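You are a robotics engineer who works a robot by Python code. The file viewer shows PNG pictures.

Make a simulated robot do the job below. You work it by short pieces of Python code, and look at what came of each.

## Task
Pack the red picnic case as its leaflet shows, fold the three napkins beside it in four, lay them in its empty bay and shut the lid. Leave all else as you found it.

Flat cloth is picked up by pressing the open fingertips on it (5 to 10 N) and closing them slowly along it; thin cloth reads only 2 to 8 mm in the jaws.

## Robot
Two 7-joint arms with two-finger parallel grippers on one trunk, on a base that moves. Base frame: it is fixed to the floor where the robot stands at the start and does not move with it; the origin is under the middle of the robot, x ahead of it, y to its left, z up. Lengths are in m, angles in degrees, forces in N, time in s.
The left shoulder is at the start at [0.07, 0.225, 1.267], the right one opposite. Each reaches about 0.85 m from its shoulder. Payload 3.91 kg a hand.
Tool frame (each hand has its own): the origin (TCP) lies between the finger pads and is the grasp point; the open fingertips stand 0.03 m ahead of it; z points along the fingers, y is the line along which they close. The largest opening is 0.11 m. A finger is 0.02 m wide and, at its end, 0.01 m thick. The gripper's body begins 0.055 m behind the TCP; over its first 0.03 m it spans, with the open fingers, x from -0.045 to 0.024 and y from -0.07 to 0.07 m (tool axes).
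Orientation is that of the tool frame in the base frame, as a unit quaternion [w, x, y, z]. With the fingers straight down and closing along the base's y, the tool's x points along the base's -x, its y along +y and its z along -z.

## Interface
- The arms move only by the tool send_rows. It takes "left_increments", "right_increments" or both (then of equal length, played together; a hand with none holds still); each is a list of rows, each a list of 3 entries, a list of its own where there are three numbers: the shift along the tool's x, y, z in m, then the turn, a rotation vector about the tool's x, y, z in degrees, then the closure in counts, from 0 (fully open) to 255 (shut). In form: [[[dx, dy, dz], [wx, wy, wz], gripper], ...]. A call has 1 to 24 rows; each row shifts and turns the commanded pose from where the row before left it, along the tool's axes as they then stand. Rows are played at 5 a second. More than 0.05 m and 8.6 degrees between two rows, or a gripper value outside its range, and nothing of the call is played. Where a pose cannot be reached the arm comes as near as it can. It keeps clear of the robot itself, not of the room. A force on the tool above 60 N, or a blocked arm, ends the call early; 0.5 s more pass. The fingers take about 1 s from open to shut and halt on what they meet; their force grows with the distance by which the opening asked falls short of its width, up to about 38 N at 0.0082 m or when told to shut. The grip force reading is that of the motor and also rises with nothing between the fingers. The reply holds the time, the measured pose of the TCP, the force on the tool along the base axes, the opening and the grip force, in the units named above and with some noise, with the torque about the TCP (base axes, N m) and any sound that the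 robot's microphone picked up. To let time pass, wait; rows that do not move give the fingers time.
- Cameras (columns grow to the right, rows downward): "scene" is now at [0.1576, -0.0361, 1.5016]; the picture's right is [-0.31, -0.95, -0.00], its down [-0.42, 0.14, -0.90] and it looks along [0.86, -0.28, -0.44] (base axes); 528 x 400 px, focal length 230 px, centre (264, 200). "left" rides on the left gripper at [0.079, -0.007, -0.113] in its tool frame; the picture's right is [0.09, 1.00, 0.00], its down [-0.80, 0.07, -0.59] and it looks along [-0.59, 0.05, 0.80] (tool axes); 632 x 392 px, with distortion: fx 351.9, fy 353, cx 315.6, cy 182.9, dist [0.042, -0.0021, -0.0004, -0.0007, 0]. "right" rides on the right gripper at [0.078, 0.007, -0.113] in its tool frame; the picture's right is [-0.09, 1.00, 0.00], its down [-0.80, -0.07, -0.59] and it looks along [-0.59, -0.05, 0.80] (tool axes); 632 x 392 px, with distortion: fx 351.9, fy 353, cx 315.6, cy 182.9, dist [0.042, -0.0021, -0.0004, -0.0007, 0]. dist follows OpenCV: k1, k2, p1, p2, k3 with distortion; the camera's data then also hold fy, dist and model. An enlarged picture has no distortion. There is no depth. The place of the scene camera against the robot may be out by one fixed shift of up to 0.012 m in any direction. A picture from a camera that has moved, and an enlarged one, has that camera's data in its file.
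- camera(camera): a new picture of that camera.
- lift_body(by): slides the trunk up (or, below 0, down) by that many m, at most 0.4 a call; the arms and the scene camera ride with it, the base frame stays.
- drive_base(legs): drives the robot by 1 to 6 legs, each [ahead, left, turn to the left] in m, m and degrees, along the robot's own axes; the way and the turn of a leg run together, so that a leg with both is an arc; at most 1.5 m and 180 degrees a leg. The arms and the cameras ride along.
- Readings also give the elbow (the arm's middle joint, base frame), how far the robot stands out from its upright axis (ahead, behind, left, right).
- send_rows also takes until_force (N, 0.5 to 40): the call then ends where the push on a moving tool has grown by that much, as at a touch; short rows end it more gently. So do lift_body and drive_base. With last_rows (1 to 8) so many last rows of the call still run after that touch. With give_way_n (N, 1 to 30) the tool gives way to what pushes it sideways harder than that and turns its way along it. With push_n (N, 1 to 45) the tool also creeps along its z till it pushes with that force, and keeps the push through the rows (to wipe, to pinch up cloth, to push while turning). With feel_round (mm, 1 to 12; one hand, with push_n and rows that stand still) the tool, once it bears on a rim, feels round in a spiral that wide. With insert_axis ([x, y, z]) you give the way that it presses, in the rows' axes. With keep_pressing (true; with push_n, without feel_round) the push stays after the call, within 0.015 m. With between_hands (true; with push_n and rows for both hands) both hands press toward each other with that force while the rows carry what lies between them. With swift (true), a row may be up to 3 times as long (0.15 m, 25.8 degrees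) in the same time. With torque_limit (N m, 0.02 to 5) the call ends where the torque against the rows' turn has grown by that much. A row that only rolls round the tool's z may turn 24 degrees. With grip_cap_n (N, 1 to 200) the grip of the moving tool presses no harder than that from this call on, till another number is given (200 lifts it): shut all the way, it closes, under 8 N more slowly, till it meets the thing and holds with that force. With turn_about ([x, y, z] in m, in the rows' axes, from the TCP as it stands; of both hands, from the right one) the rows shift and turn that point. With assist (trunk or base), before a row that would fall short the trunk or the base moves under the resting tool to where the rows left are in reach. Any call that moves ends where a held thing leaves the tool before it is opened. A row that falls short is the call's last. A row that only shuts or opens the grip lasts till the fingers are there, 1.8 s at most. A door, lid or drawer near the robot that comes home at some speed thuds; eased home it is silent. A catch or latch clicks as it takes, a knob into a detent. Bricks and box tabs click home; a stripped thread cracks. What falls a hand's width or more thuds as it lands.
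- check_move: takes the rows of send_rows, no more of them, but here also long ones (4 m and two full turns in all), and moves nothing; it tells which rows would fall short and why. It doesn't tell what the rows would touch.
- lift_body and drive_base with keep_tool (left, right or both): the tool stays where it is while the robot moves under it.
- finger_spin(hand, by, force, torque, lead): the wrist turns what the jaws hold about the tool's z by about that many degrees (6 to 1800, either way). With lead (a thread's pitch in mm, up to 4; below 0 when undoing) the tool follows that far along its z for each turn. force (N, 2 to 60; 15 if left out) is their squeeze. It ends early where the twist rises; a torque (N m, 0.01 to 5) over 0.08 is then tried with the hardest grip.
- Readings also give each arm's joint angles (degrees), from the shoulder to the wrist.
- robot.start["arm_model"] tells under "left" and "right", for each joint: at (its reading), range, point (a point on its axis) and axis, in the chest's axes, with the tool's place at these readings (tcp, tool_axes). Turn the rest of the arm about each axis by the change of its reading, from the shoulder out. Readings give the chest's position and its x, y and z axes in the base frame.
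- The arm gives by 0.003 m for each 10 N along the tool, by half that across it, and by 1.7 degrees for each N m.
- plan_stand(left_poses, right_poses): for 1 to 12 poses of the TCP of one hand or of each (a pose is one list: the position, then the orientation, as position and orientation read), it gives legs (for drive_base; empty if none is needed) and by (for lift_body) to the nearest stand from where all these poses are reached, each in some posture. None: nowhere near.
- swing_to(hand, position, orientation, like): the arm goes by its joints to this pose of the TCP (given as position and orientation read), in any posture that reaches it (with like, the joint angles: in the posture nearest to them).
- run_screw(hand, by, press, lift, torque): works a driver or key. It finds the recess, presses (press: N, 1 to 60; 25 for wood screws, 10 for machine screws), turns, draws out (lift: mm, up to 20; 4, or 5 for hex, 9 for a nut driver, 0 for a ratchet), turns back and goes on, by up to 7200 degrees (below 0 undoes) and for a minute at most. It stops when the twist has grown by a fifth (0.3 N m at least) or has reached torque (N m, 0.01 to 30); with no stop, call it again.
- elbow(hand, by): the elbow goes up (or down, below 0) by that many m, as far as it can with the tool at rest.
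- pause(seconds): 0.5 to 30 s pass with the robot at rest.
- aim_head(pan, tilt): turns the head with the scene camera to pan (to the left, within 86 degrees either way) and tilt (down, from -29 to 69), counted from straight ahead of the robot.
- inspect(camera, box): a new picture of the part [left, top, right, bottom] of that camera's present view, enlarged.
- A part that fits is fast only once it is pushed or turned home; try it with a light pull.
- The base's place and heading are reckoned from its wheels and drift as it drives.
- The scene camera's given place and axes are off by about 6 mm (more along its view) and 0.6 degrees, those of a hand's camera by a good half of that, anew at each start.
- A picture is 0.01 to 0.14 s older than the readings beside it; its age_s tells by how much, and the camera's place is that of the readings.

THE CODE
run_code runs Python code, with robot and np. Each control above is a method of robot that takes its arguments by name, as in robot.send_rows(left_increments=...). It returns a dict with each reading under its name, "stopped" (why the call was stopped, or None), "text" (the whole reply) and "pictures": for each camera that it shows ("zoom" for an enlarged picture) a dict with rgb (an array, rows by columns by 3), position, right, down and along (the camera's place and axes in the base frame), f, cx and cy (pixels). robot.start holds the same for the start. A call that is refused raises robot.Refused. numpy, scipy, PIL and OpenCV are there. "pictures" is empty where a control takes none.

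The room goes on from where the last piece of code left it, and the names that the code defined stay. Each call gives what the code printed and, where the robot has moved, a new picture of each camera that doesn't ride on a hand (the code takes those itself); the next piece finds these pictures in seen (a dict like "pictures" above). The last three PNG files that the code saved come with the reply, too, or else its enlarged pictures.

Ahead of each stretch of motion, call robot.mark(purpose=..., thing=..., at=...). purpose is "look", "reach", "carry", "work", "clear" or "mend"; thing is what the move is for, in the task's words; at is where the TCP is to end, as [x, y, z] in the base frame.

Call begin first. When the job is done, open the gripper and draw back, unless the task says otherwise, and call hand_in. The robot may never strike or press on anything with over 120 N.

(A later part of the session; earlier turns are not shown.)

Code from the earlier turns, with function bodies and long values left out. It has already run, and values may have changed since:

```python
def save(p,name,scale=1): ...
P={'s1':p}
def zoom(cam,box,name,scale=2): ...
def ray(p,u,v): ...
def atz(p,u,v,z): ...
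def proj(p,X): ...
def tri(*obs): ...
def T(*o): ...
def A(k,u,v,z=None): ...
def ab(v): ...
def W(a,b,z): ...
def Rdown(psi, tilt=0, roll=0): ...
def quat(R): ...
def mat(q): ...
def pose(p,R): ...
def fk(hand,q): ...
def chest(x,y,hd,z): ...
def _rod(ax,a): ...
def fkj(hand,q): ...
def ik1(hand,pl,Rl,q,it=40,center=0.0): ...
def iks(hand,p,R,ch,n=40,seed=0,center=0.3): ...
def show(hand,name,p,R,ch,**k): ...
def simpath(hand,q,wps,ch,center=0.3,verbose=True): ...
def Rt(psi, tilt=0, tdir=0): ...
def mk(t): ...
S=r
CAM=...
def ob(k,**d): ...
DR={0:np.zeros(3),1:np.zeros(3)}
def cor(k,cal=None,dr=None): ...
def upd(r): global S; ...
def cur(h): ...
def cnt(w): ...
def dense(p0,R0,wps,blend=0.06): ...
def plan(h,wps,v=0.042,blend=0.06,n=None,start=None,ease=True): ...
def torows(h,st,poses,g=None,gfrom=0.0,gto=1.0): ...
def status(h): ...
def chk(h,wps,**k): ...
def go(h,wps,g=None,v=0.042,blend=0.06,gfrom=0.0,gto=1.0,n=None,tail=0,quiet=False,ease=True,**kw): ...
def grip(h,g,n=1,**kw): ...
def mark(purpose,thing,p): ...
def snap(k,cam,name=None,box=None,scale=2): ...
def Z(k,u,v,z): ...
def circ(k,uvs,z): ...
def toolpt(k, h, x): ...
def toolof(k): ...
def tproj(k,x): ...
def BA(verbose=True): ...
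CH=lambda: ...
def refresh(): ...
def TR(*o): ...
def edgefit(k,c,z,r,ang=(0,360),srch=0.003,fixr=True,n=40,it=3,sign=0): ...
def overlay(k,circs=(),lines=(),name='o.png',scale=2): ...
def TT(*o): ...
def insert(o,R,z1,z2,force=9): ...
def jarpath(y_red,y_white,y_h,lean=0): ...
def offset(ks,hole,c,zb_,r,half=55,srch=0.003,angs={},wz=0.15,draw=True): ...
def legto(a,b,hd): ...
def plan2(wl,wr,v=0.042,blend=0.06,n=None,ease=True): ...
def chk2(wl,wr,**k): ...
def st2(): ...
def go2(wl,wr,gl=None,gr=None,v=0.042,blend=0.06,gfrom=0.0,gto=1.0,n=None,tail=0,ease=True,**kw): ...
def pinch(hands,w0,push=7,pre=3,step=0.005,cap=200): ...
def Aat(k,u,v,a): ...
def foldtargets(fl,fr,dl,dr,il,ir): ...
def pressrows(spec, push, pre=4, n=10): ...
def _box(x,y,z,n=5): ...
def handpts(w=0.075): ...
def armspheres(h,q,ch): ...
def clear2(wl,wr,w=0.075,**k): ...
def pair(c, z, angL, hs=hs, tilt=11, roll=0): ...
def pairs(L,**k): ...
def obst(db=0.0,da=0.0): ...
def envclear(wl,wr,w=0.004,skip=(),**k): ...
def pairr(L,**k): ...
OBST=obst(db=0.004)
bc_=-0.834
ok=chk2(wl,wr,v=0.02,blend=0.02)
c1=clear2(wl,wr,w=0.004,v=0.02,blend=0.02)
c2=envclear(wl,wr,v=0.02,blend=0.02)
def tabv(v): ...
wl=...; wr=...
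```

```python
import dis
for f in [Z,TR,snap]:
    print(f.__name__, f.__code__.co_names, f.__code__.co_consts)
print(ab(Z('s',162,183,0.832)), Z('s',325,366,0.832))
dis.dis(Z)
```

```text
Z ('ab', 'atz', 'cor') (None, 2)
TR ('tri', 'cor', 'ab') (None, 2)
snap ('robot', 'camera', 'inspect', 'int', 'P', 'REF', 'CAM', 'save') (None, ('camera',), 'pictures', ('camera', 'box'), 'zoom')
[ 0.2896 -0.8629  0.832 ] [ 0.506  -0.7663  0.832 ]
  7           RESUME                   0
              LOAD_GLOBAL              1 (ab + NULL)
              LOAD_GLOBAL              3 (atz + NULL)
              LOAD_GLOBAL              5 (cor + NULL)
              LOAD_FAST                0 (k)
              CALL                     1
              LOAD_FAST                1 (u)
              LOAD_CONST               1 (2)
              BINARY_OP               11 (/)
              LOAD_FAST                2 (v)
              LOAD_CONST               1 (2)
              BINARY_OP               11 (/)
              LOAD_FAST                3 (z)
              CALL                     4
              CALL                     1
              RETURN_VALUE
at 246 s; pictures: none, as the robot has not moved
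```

```python
mark('carry','orange napkin',W(0.387,bc_,0.876))
wl,wr=pairr([(0.387,bc_,0.876,-25)],tilt=12,hs=0.0465)
go2(wl,wr,255,255,n=4)
mark('clear','orange napkin',W(0.38,bc_,1.0))
wl,wr=pairr([(0.397,bc_,0.880,-25)],tilt=12,hs=0.0465)
go2(wl,wr,cnt(0.025),cnt(0.025),n=3,tail=1)
st2()
wl,wr=pairr([(0.385,bc_,0.91,-25),(0.372,bc_,0.95,-20),(0.39,bc_,1.01,-8)],tilt=12,hs=0.0465)
print(chk2(wl,wr),envclear(wl,wr,w=0.025))
go2(wl,wr,cnt(0.025),cnt(0.025),v=0.03)
st2()
snap('s','scene','a.png',[205,205,325,296])
snap('l','left','b.png')
snap('r','right','c.png')
```

```text
l t 247.1 pos [ 0.3869 -0.7871  0.8759] F [2.1, -0.1, 2.5] w 0.0036 gf 12.9 q [53, 30, -127, 102, 0, -52, 32]
r t 247.1 pos [ 0.3873 -0.88    0.876 ] F [-0.7, 0.9, 1.2] w 0.0031 gf 8.1 q [51, 31, -123, 102, -2, -52, 30]
l t 248.9 pos [ 0.3971 -0.7873  0.8797] F [-0.1, 1.1, 2.2] w 0.0246 gf 0.0 q [54, 31, -125, 102, -2, -51, 33]
r t 248.9 pos [ 0.3964 -0.8812  0.8799] F [1.4, -0.9, -0.2] w 0.025 gf 0.1 q [52, 32, -123, 102, -2, -51, 29]
l t 248.9 pos [ 0.3971 -0.7873  0.8797] F [-0.1, 1.1, 2.2] w 0.0246 gf 0.0 q [54, 31, -125, 102, -2, -51, 33]
r t 248.9 pos [ 0.3964 -0.8812  0.8799] F [1.4, -0.9, -0.2] w 0.025 gf 0.1 q [52, 32, -123, 102, -2, -51, 29]
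check: 5 every row is in reach
near: {('left', 'front wall'): (0.013, 1), ('right', 'front wall'): (0.013, 1)}
True 0.013
l t 250.8 pos [ 0.3897 -0.7878  1.0104] F [0.2, 0.5, 0.7] w 0.0246 gf 0.1 q [55, 38, -93, 120, -64, -41, 69]
r t 250.8 pos [ 0.3895 -0.8803  1.0102] F [1.0, -0.6, -1.4] w 0.025 gf 0.2 q [53, 38, -90, 119, -65, -41, 66]
l t 250.8 pos [ 0.3897 -0.7878  1.0104] F [0.2, 0.5, 0.7] w 0.0246 gf 0.1 q [55, 38, -93, 120, -64, -41, 69]
r t 250.8 pos [ 0.3895 -0.8803  1.0102] F [1.0, -0.6, -1.4] w 0.025 gf 0.2 q [53, 38, -90, 119, -65, -41, 66]
at 251 s; pictures: scene, a.png, b.png, c.png
```

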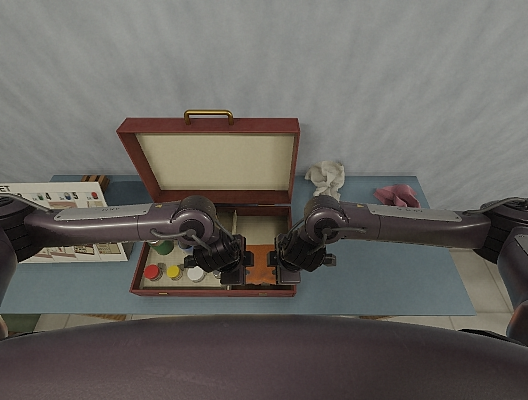

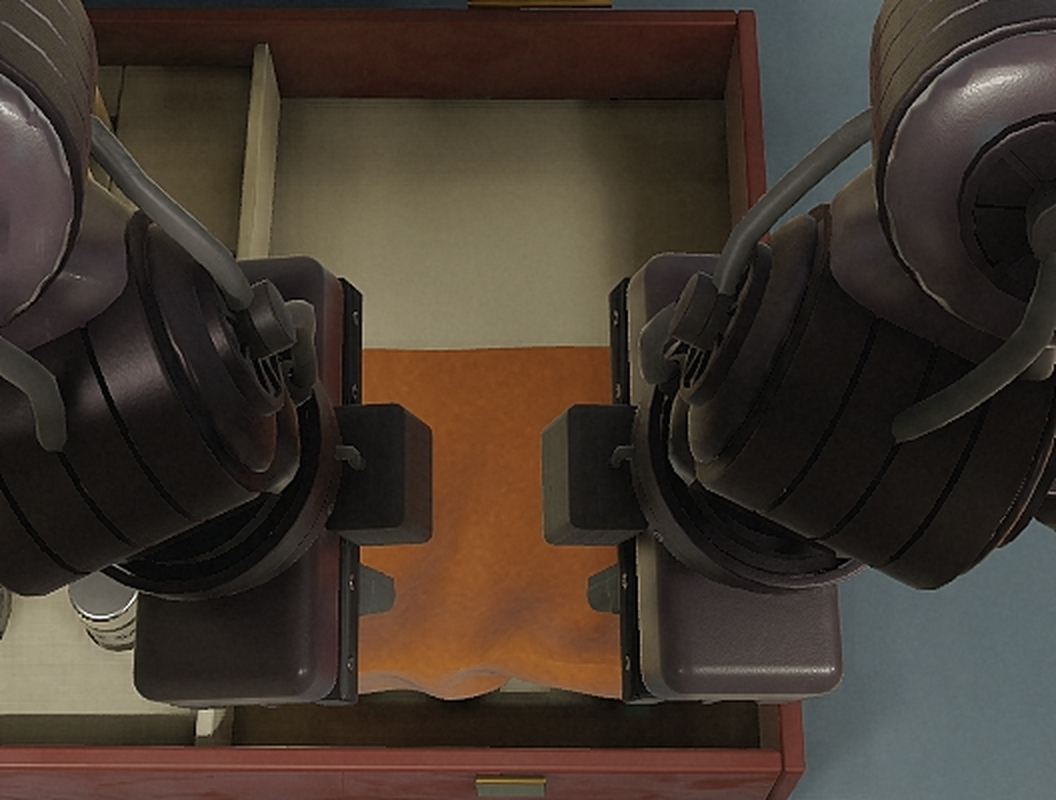

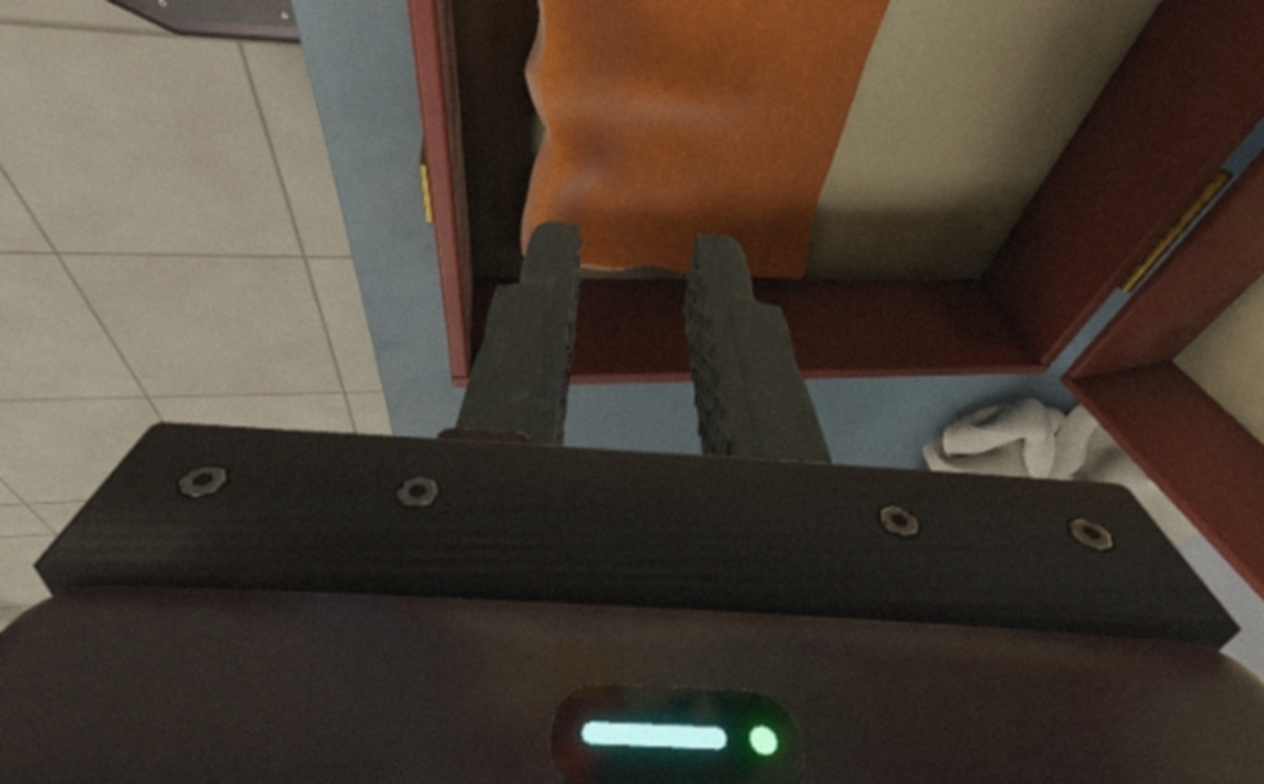

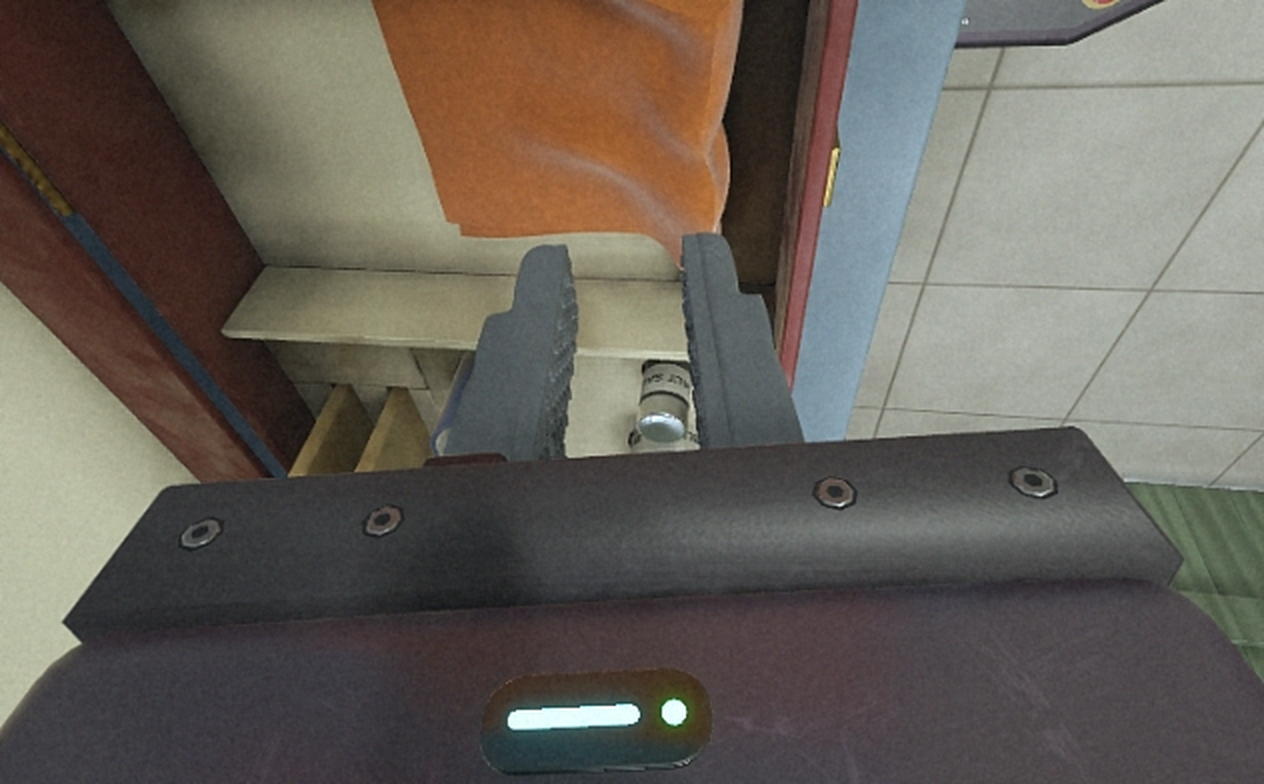

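```python
print(S['text'][:1500])
print([k for k in S.keys()])
snap('s2','scene','a.png',[380,240,528,352])
print(legto(0.07,-1.37,21.1))
# base front edge seen by left/right hand cameras
for uv in [(300,40),(180,33),(110,0)]: print('L',uv,Z('l',*uv,0.25),Z('l',*uv,0.15))
for uv in [(958,45),(1070,43),(1160,0)]: print('R',uv,Z('r',*uv,0.25),Z('r',*uv,0.15))
```

```text
time_s: 250.8
left_position: [0.6544, -0.5867, 1.0104]
left_orientation: [0.124, 0.562, 0.818, 0.002]
left_ft_force: [0.2, 0.5, 0.7]
left_ft_torque: [-0.08, 0.05, -0.21]
left_grip_width: 0.0246
left_grip_force: 0.1
left_joint angles: [55.2, 38.3, -92.8, 119.8, -64.3, -40.7, 68.7]
left_elbow: [0.495, -0.277, 1.299]
right_position: [0.6886, -0.6727, 1.0102]
right_orientation: [-0.12, 0.825, -0.551, -0.046]
right_ft_force: [1.0, -0.6, -1.4]
right_ft_torque: [0.04, 0.04, -0.02]
right_grip_width: 0.025
right_grip_force: 0.2
right_joint angles: [53.1, 37.9, -90.5, 119.2, -64.9, -41.2, 66.1]
right_elbow: [0.775, -1.014, 1.292]
left joints allow a turn about the tool's z of: [270.0, -110.0]
right joints allow a turn about the tool's z of: [120.0, -270.0]
trunk travel left (down, up): [-0.936, 0.004]
robot x, y, heading: [0.383, -0.7432, 21.0]
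stands out: [0.38, 0.26, 0.46, 0.46]
chest position: [0.3869, -0.7424, 1.4414]
chest axes: [[0.933, 0.3598, -0.0032], [-0.3598, 0.933, 0.0001], [0.003, 0.001, 1.0]]
head pan, tilt: [0.0, 58.0]
['stopped', 'text', 'time_s', 'left_position', 'left_orientation', 'left_ft_force', 'left_ft_torque', 'left_grip_width', 'left_grip_force', 'left_joint angles', 'left_elbow', 'right_position', 'right_orientation', 'right_ft_force', 'right_ft_torque', 'right_grip_width', 'right_grip_force', 'right_joint angles', 'right_elbow', "left joints allow a turn about the tool's z of", "right joints allow a turn about the tool's z of", 'trunk travel left (down, up)', 'robot x, y, heading', 'stands out', 'chest position', 'chest axes', 'head pan, tilt', 'pictures']
[-0.0025701955668273003, -0.5377952377385405, 0.10000000000000142]
L (300, 40) [ 0.1353 -1.0818  0.25  ] [ 0.1081 -1.1278  0.15  ]
L (180, 33) [ 0.0137 -1.0814  0.25  ] [-0.0277 -1.1273  0.15  ]
L (110, 0) [-0.0408 -1.0514  0.25  ] [-0.0887 -1.0938  0.15  ]
R (958, 45) [ 0.1342 -0.5877  0.25  ] [ 0.1068 -0.5413  0.15  ]
R (1070, 43) [ 0.017  -0.5841  0.25  ] [-0.024  -0.5373  0.15  ]
R (1160, 0) [-0.0537 -0.6243  0.25  ] [-0.103  -0.5823  0.15  ]
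at 251 s; pictures: a.png
```

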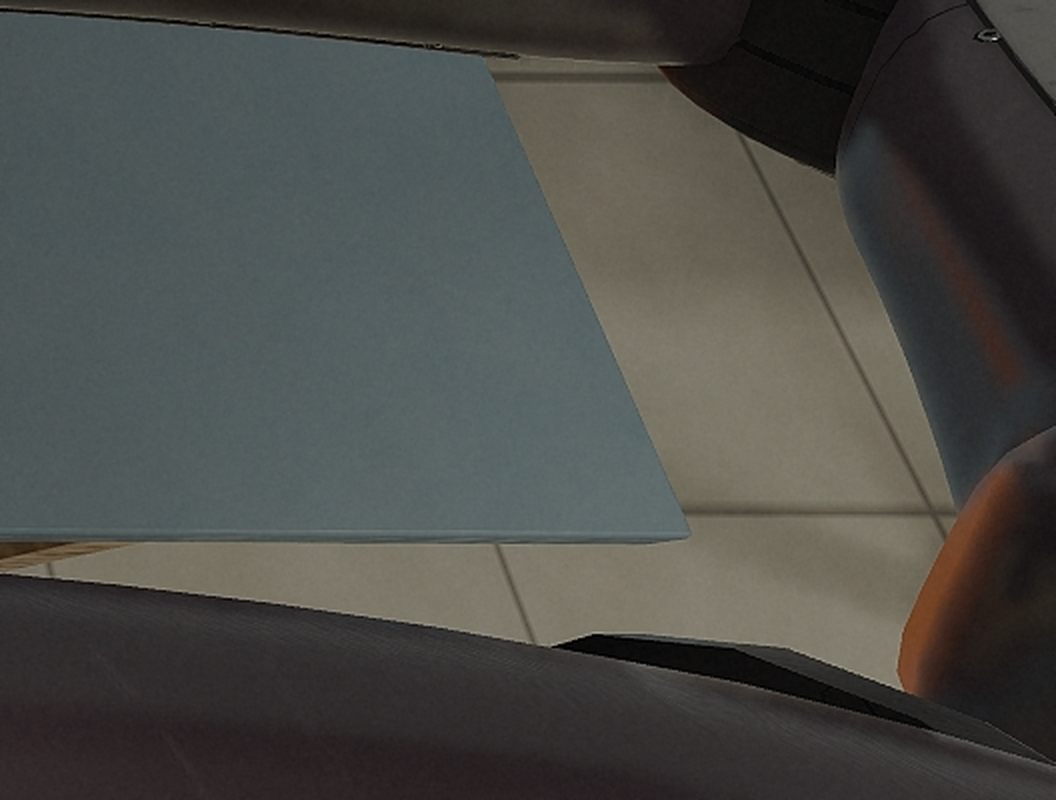

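```python
print(robot.start.get('stands out'))
pc=cor('s2'); print(ab(pc['position']))
for uv in [(130,545),(0,570),(40,545),(0,556),(690,536),(300,536)]:
    print(uv,[Z('s2',*uv,z)[:2] for z in (0.819,0.6,0.4,0.2,0.0)])
snap('s3','scene','a.png',[340,295,420,355])
from PIL import Image
Image.fromarray(robot.start['pictures']['scene']['rgb']).resize((1056,800),Image.LANCZOS).save('b.png')
```

```text
[0.56, 0.26, 0.29, 0.52]
[ 0.2088 -0.8415  1.6166]
(130, 545) [array([ 0.2753, -1.2584]), array([ 0.2936, -1.3729]), array([ 0.3102, -1.4774]), array([ 0.3269, -1.582 ]), array([ 0.3436, -1.6865])]
(0, 570) [array([ 0.2667, -1.1991]), array([ 0.2825, -1.2973]), array([ 0.297, -1.387]), array([ 0.3115, -1.4766]), array([ 0.326 , -1.5663])]
(40, 545) [array([ 0.276 , -1.2193]), array([ 0.2944, -1.323 ]), array([ 0.3113, -1.4177]), array([ 0.3281, -1.5125]), array([ 0.345 , -1.6072])]
(0, 556) [array([ 0.272 , -1.2006]), array([ 0.2894, -1.2993]), array([ 0.3052, -1.3893]), array([ 0.3211, -1.4794]), array([ 0.3369, -1.5694])]
(690, 536) [array([ 0.2746, -1.5037]), array([ 0.2927, -1.6855]), array([ 0.3092, -1.8515]), array([ 0.3257, -2.0176]), array([ 0.3422, -2.1836])]
(300, 536) [array([ 0.2775, -1.3337]), array([ 0.2964, -1.4688]), array([ 0.3136, -1.5923]), array([ 0.3309, -1.7157]), array([ 0.3481, -1.8391])]
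at 251 s; pictures: a.png, b.png
```

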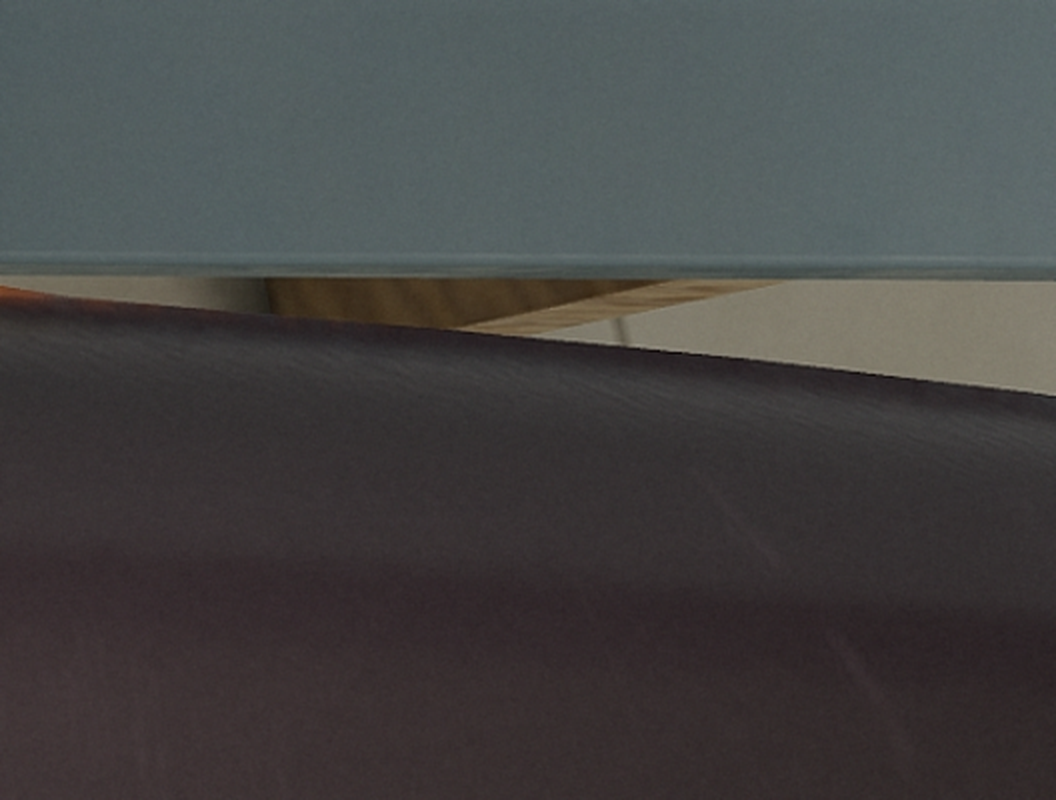

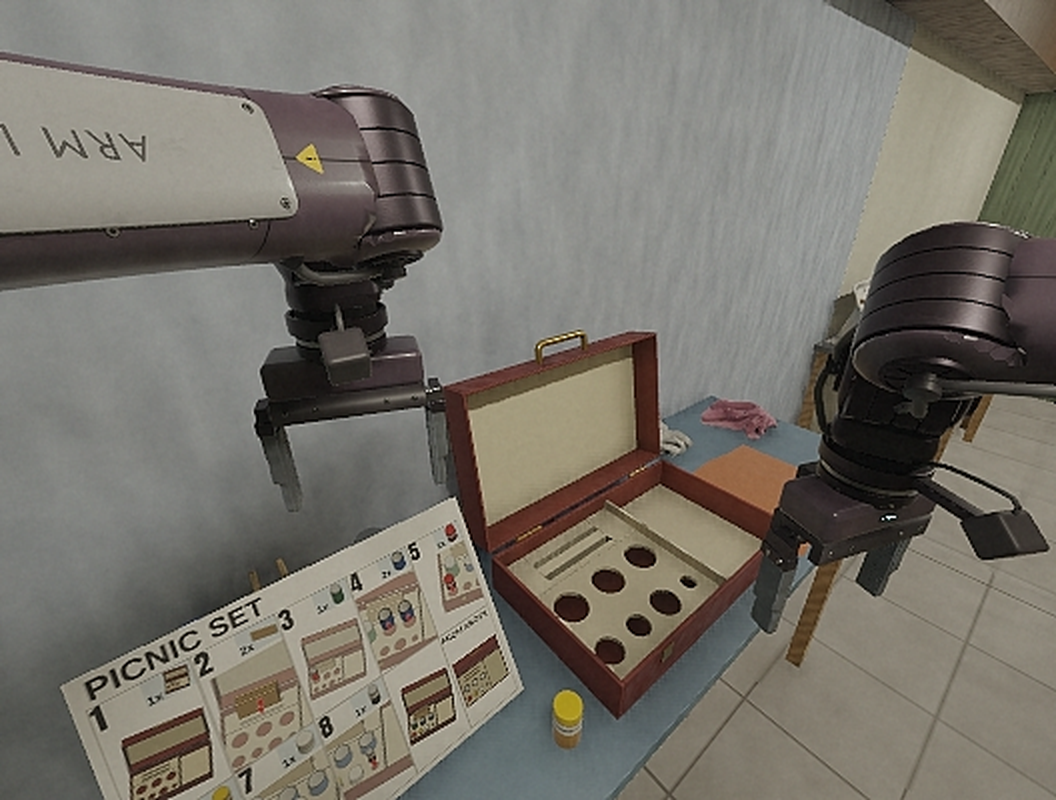

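```python
leg=legto(0.07,-1.135,21.1); print(leg)
mark('reach','pink napkin',W(0.39,-1.135,1.01))
r=upd(robot.drive_base(legs=[[round(float(leg[0]),4),round(float(leg[1]),4),0]]))
print(r['stopped'],r['robot x, y, heading'],ab(r['chest position']))
REF=4; DR[4]=np.zeros(3)
st2()
snap('s','scene','a.png',[230,150,370,256])
snap('l','left','b.png')
```

```text
[-0.005646250916518315, -0.3028153409340791, 0.10000000000000142]
None [0.4874, -1.0293, 21.2] [ 0.0753 -1.1299  1.4414]
l t 253.1 pos [ 0.3808 -1.0865  1.0099] F [1.7, -0.4, 1.7] w 0.0246 gf 0.1 q [55, 38, -93, 120, -64, -41, 68]
r t 253.1 pos [ 0.3817 -1.1781  1.0098] F [0.8, -0.8, 0.2] w 0.025 gf 0.2 q [53, 38, -90, 119, -65, -41, 66]
at 253 s; pictures: scene, a.png, b.png
```

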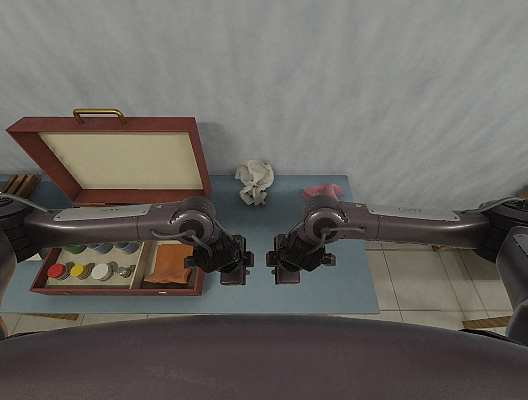

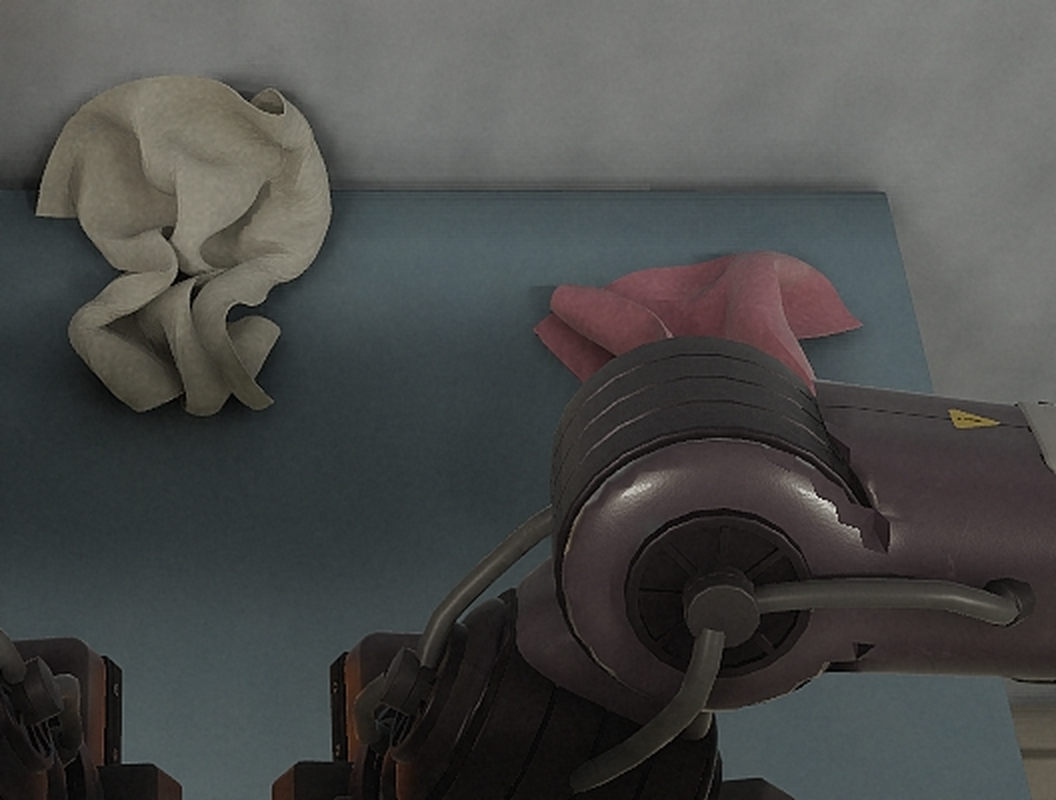

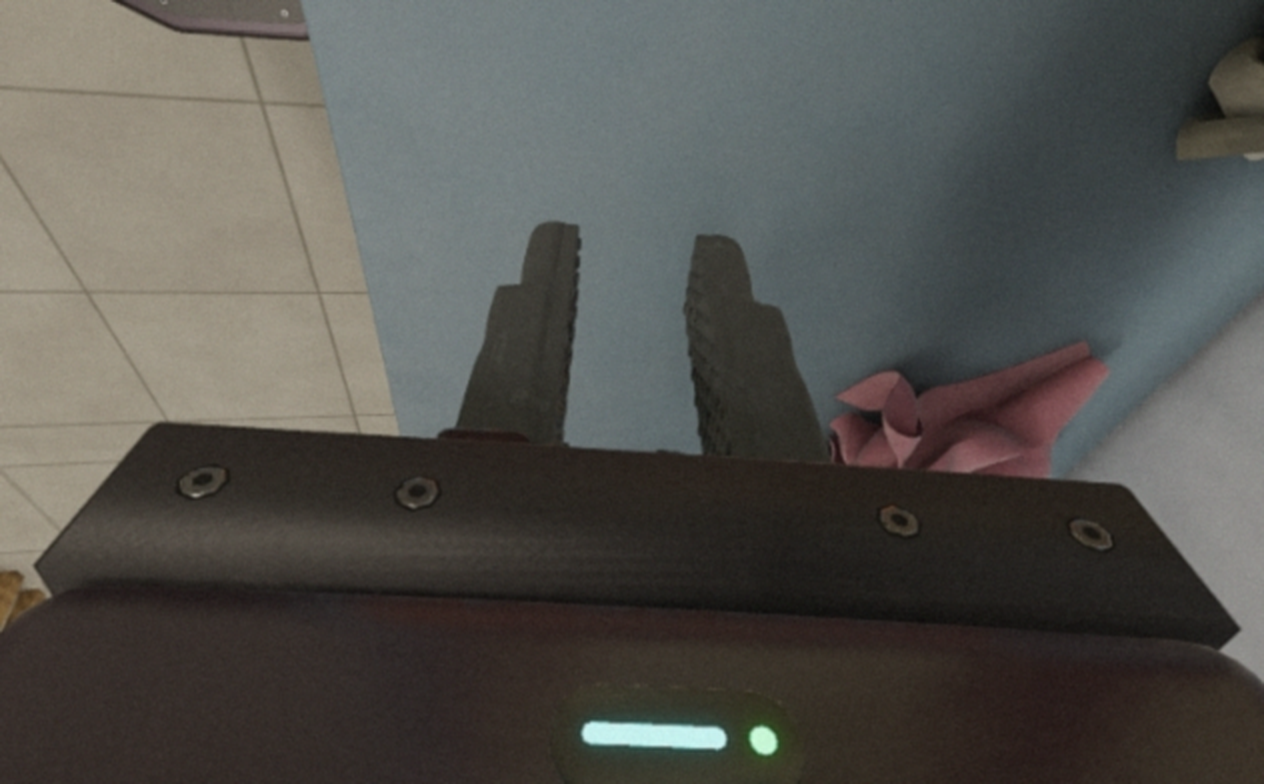

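```python
print(list(P.keys()))
snap('w4','scene','a.png',[228,155,284,211])
snap('l4','left','b.png',[390,150,590,274])
snap('o4','scene','c.png',[130,225,220,295])
print('far-left white',Z('s',35,215,0.822),'pink FL',Z('s',535,330,0.822),'pink FR',Z('s',862,325,0.822),'table corner',Z('s',885,192,0.819))
```

```text
['s1', 's0', 'l0', 'r0', 'z1', 'z2', 'z3', 's2', 'z4', 'z5', 'z6', 'z7', 'z8', 'z9', 's3', 'l3', 'r3', 'za', 'zb', 'zc', 'l4', 'l4a', 'l4b', 'l5', 'l5a', 'l6', 'l7', 's7', 'r7', 's8', 'l9', 's10', 'r10', 'l11', 'l11a', 's12', 'r12', 'l12', 'l12a', 'l13', 'l13a', 's14', 'r14', 'l14', 'l15', 's15', 'l16', 's17', 'r17', 'l17', 'l18', 'l18a', 's19', 'l19', 'l20a', 's21', 'l21', 'r21', 'l22', 's23', 'l23', 'l24', 's25', 'l25', 's26', 's26b', 'r26', 's27', 'l27', 'r27', 's27a', 's27b', 'r27a', 'l28', 'r28', 'l29', 'r29', 's29', 'l30', 'r30', 's30', 'l31', 'r31', 's31', 'l32', 'r32', 's32', 'l33', 'r33', 's33', 'l33a', 'r33a', 's33a', 'l34', 'r34', 's34', 'l35', 'l36', 'r36', 's36', 'l37', 'r37', 's37', 'l38', 'r38', 's38', 'l39', 'r39', 's39', 's40', 'r40', 'l41', 'r41', 's41', 'l42', 'r42', 's42', 's', 'l', 'r']
far-left white [ 0.8115 -1.0223  0.822 ] pink FL [ 0.7274 -1.3015  0.822 ] pink FR [ 0.7276 -1.4823  0.822 ] table corner [ 0.8222 -1.5159  0.819 ]
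at 253 s; pictures: a.png, b.png, c.png
```

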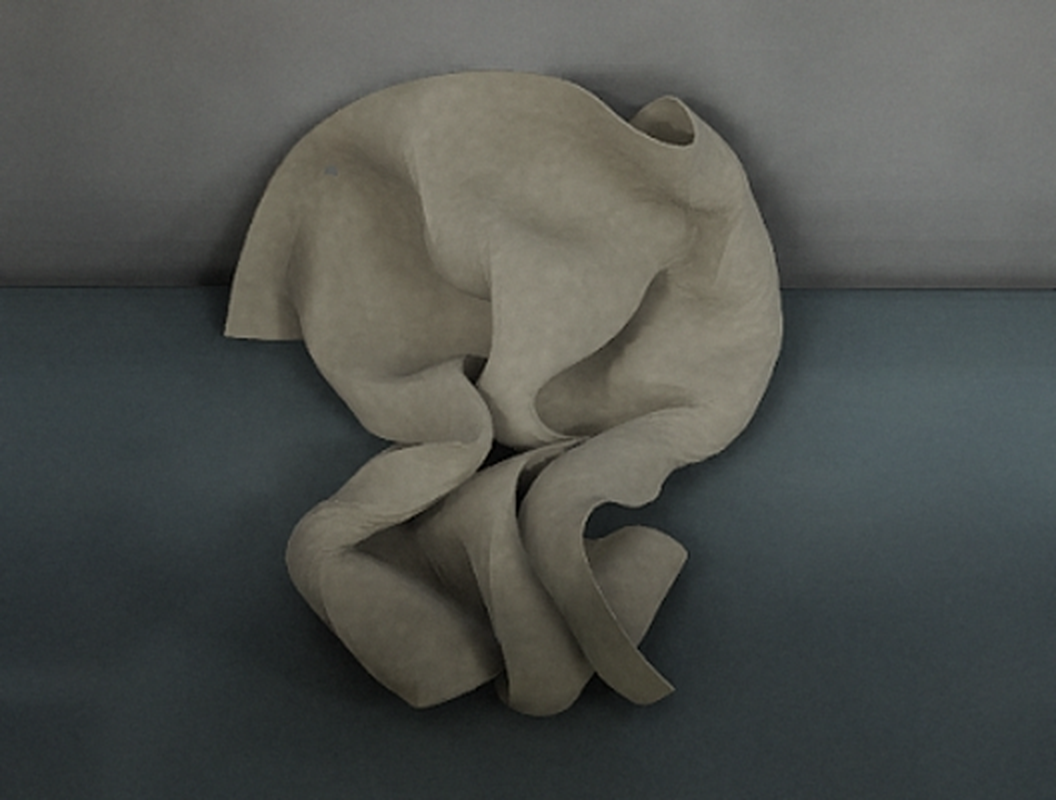

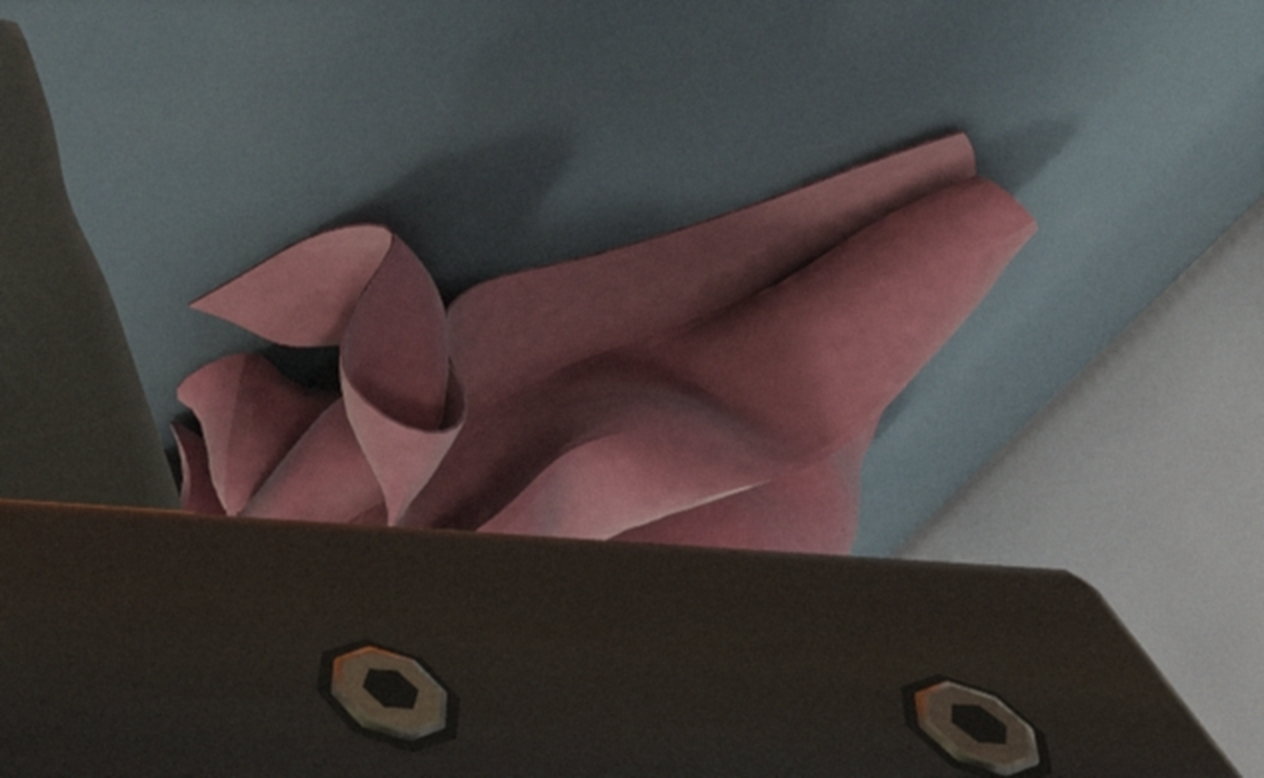

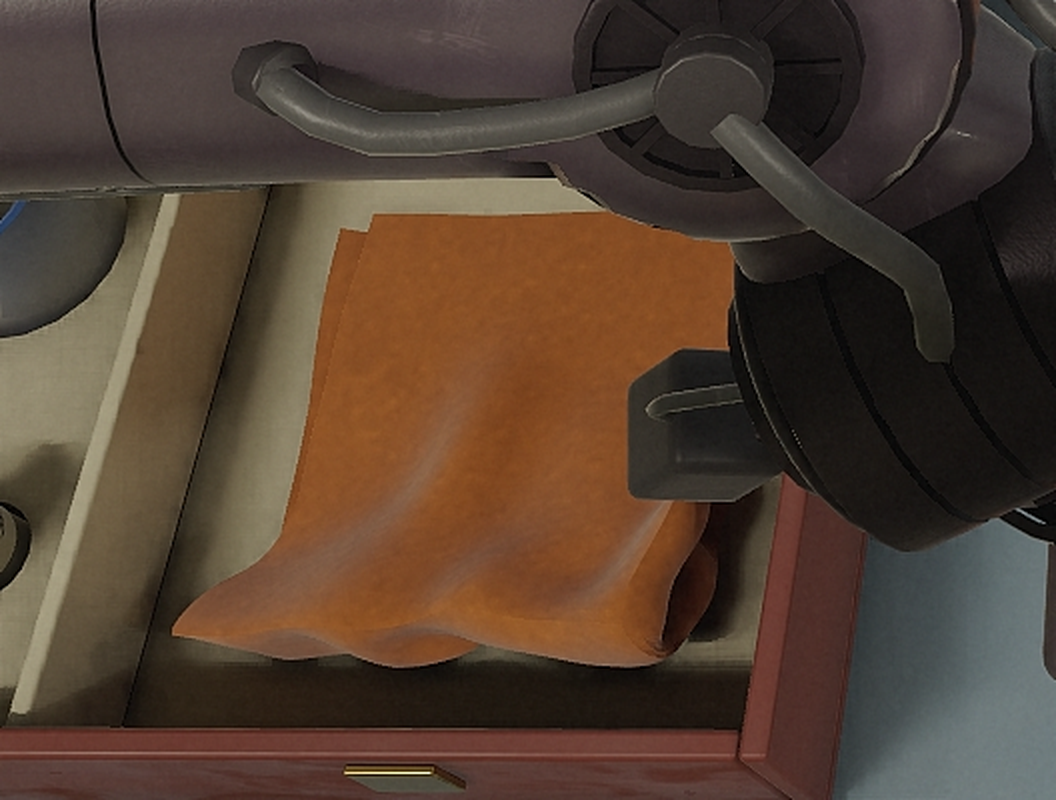

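```python
for k in ['s26b','s27a','s27b','r27a','r27','s27']:
    print(k,P[k]['rgb'].shape,ab(P[k]['position']),P[k]['f'])
for k,n in [('s27a','a.png'),('s27b','b.png'),('r27a','c.png')]:
    im=Image.fromarray(P[k]['rgb']); im.resize((im.width*2,im.height*2),Image.LANCZOS).save(n)
```

```text
s26b (400, 528, 3) [ 0.2493 -0.4527  1.6311] 867.0
s27a (400, 528, 3) [ 0.2072 -1.1176  1.622 ] 758.6
s27b (400, 528, 3) [ 0.2072 -1.1176  1.622 ] 867.0
r27a (389, 632, 3) [ 0.3396 -1.4878  1.4726] 858.2
r27 (392, 632, 3) [ 0.3396 -1.4878  1.4726] 351.9
s27 (400, 528, 3) [ 0.2072 -1.1176  1.622 ] 229.9
at 253 s; pictures: a.png, b.png, c.png
```

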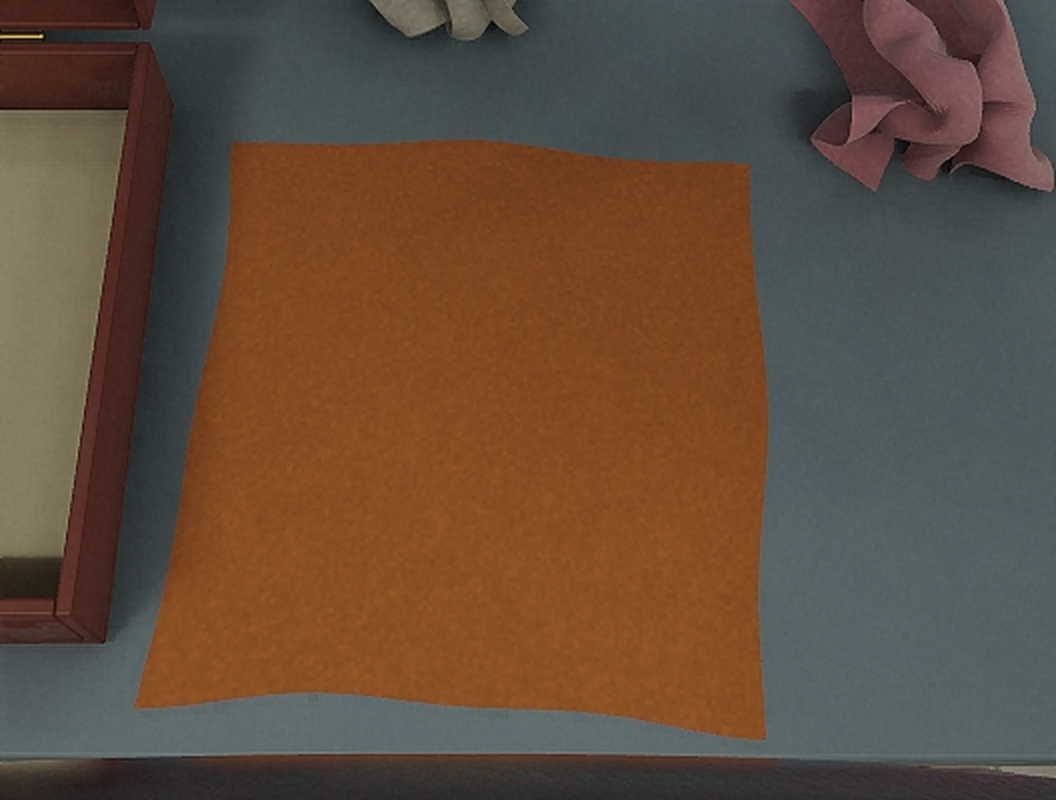

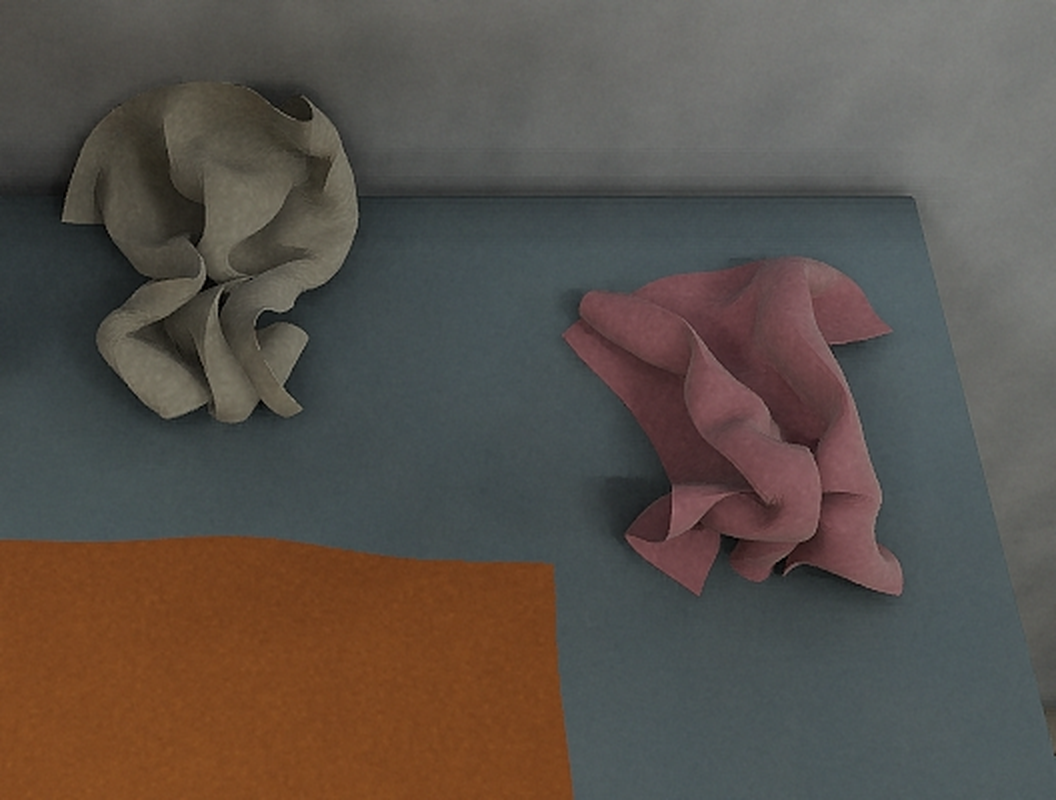

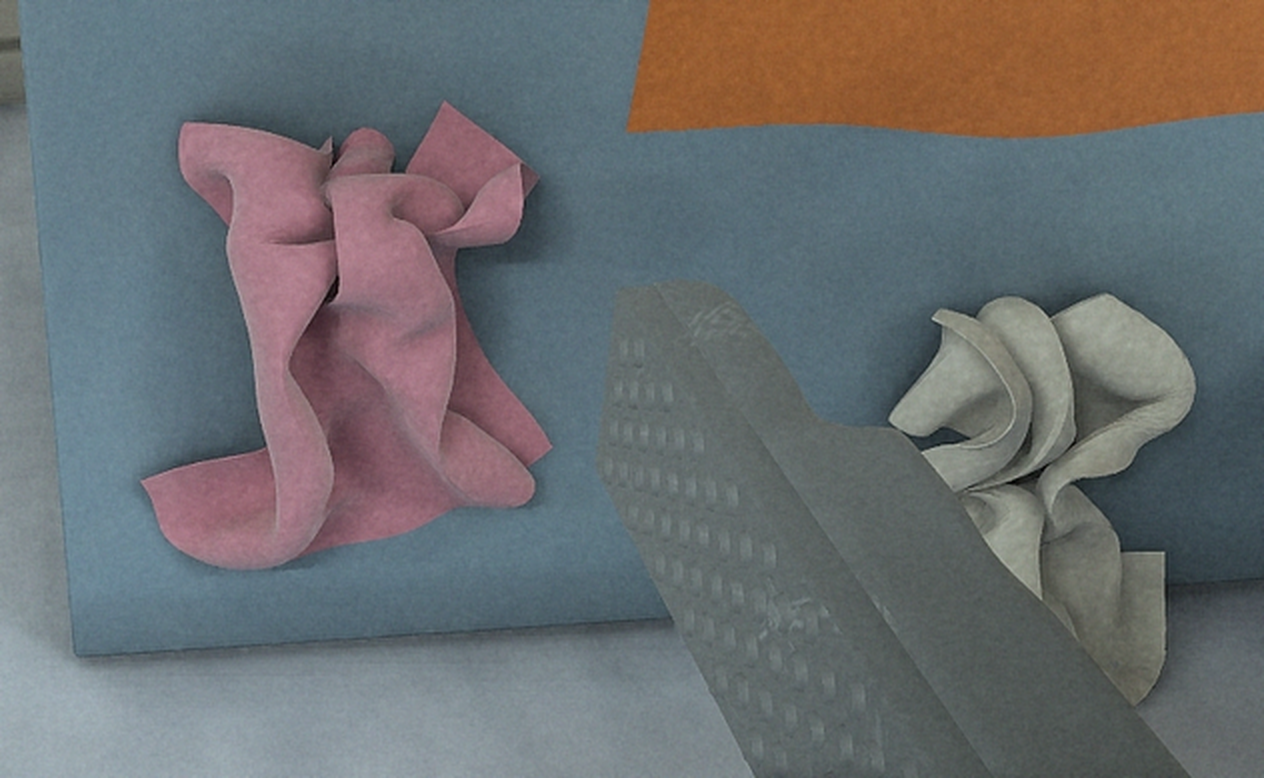

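```python
P['pl4']=P['l4']; 
try: CAM['pl4']=CAM['l4']
except Exception as e: print(e)
print('NL',TR(('s27b',700,596),('r27a',445,101)),TR(('s27b',700,596),('r27a',445,101),('l4',190,304)))
print('turn',TR(('s27b',625,540),('r27a',540,180)),TR(('s27b',625,540),('r27a',540,180),('l4',388,230)))
print('curl',TR(('s27b',672,540),('r27a',521,165)))
print('curl2',TR(('s27b',673,487),('r27a',510,238)))
print('nearhem',Z('s27b',720,537,0.822),Z('r27a',408,172,0.822))
print('NR',TR(('s27b',900,596),('r27a',182,124)))
print('NR hem',TR(('s27b',790,568),('r27a',325,148)), TR(('s27b',850,577),('r27a',260,128)))
print('NR side',TR(('s27b',880,505),('r27a',228,240)),TR(('s27b',902,567),('r27a',180,160)))
wl=[(W(0.60,-1.345,1.08),Rdown(-37,25))]; wr=[(W(0.595,-1.445,1.08),Rdown(90,14))]
print(chk2(wl,wr)); print(clear2(wl,wr,w=0.075))
```

```text
NL (array([ 0.5699, -1.3531,  0.8193]), [0.0, 0.0]) (array([ 0.571 , -1.353 ,  0.8177]), [0.0007, 0.0005, 0.001])
turn (array([ 0.5999, -1.3174,  0.8277]), [0.002, 0.002]) (array([ 0.5999, -1.3174,  0.828 ]), [0.0021, 0.0018, 0.0004])
curl (array([ 0.582 , -1.3327,  0.8592]), [0.0005, 0.0005])
curl2 (array([ 0.6085, -1.3362,  0.8639]), [0.0003, 0.0003])
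nearhem [ 0.6013 -1.3677  0.822 ] [ 0.5957 -1.3671  0.822 ]
NR (array([ 0.5687, -1.4541,  0.8179]), [0.0002, 0.0002])
NR hem (array([ 0.5822, -1.3996,  0.8237]), [0.0001, 0.0001]) (array([ 0.5698, -1.425 ,  0.834 ]), [0.0019, 0.0019])
NR side (array([ 0.603 , -1.4407,  0.8522]), [0.0007, 0.0007]) (array([ 0.581 , -1.4558,  0.8246]), [0.0003, 0.0003])
check: 10 every row is in reach
True
clearance hand-hand, arm-arm, hand-arm: [0.0282 0.0357 0.0608] at [0 0 0] of 10 {'left': [65, -15, -77, 50, -59, -38, 98], 'right': [74, 53, -85, 75, -75, 6, 20]}
0.028201155890171654
at 253 s; pictures: scene
```

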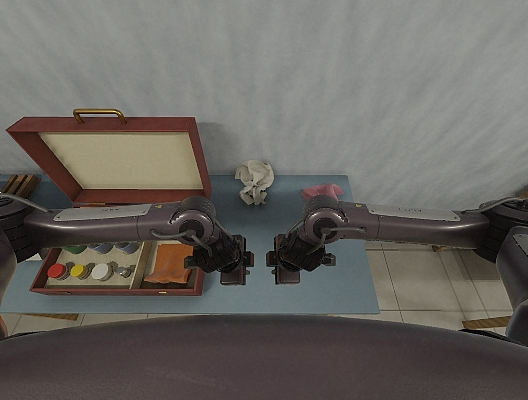

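```python
def tipto(a,b,zt,R):  # TCP for a fingertip centre at (a,b,zt)
    return W(a,b,zt)-0.03*R[:,2]
RL=Rdown(-37,22); RR=Rdown(78,12)
for dz in (0.2,0.23):
    wl=[(tipto(0.593,-1.341,0.823+dz,RL),RL)]; wr=[(tipto(0.584,-1.443,0.822+dz,RR),RR)]
    print(chk2(wl,wr)); print(clear2(wl,wr,w=0.075))
wl=[(tipto(0.593,-1.341,0.89+0.21,RL),RL)]; wr=[(tipto(0.584,-1.443,0.89+0.21,RR),RR)]
print(chk2(wl,wr)); print(clear2(wl,wr,w=0.075)); print(envclear(wl,wr,w=0.075))
import dis
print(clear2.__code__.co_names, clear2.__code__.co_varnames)
```

```text
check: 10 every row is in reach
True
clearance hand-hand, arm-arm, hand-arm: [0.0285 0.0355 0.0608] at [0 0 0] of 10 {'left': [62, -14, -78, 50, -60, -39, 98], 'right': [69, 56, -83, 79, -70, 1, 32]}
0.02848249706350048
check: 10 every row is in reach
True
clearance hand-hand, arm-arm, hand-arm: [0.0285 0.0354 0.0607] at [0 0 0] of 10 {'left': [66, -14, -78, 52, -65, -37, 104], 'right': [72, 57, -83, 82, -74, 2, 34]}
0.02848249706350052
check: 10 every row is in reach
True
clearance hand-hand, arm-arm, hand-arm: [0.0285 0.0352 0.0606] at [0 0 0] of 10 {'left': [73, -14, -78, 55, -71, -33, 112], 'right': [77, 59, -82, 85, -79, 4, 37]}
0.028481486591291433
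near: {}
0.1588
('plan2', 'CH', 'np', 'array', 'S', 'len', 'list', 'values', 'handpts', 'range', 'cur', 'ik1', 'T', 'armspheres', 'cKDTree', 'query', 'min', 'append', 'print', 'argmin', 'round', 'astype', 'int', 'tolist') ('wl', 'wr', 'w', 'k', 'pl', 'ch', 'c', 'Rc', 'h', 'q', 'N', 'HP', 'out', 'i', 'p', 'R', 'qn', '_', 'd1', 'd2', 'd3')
at 253 s; pictures: scene
```

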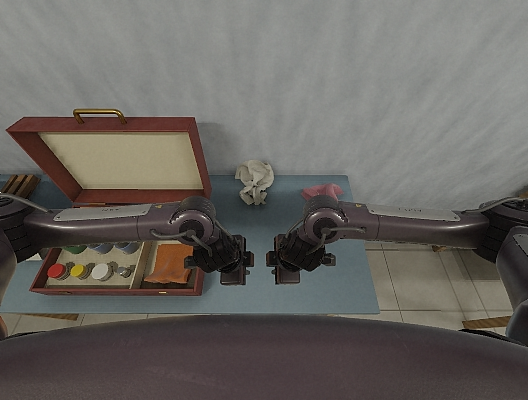

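```python
mark('reach','pink napkin',W(0.588,-1.39,0.85))
wl=[(tipto(0.593,-1.341,0.885+0.2,RL),RL)]; wr=[(tipto(0.584,-1.443,0.885+0.2,RR),RR)]
go2(wl,wr,cnt(0.074),cnt(0.074),gfrom=0.3)
r=upd(robot.lift_body(by=-0.2)); print(r['stopped'])
st2()
snap('l43','left','a.png'); snap('r43','right','b.png'); snap('s43','scene','c.png',[290,130,430,236])
```

```text
l t 256.2 pos [ 0.5842 -1.3353  1.112 ] F [1.0, 0.4, 1.1] w 0.0746 gf 0.0 q [68, -12, -75, 58, -71, -38, 109]
r t 256.2 pos [ 0.5836 -1.4509  1.113 ] F [1.5, -1.2, -0.3] w 0.0738 gf 0.2 q [78, 59, -86, 87, -76, 4, 38]
None
l t 259.1 pos [ 0.5831 -1.3359  0.9125] F [1.3, 1.3, 2.3] w 0.0746 gf 0.0 q [68, -12, -75, 57, -71, -38, 109]
r t 259.1 pos [ 0.583  -1.4512  0.9145] F [1.4, -0.6, 1.0] w 0.0738 gf 0.0 q [78, 59, -86, 87, -76, 4, 38]
at 259 s; pictures: scene, a.png, b.png, c.png
```

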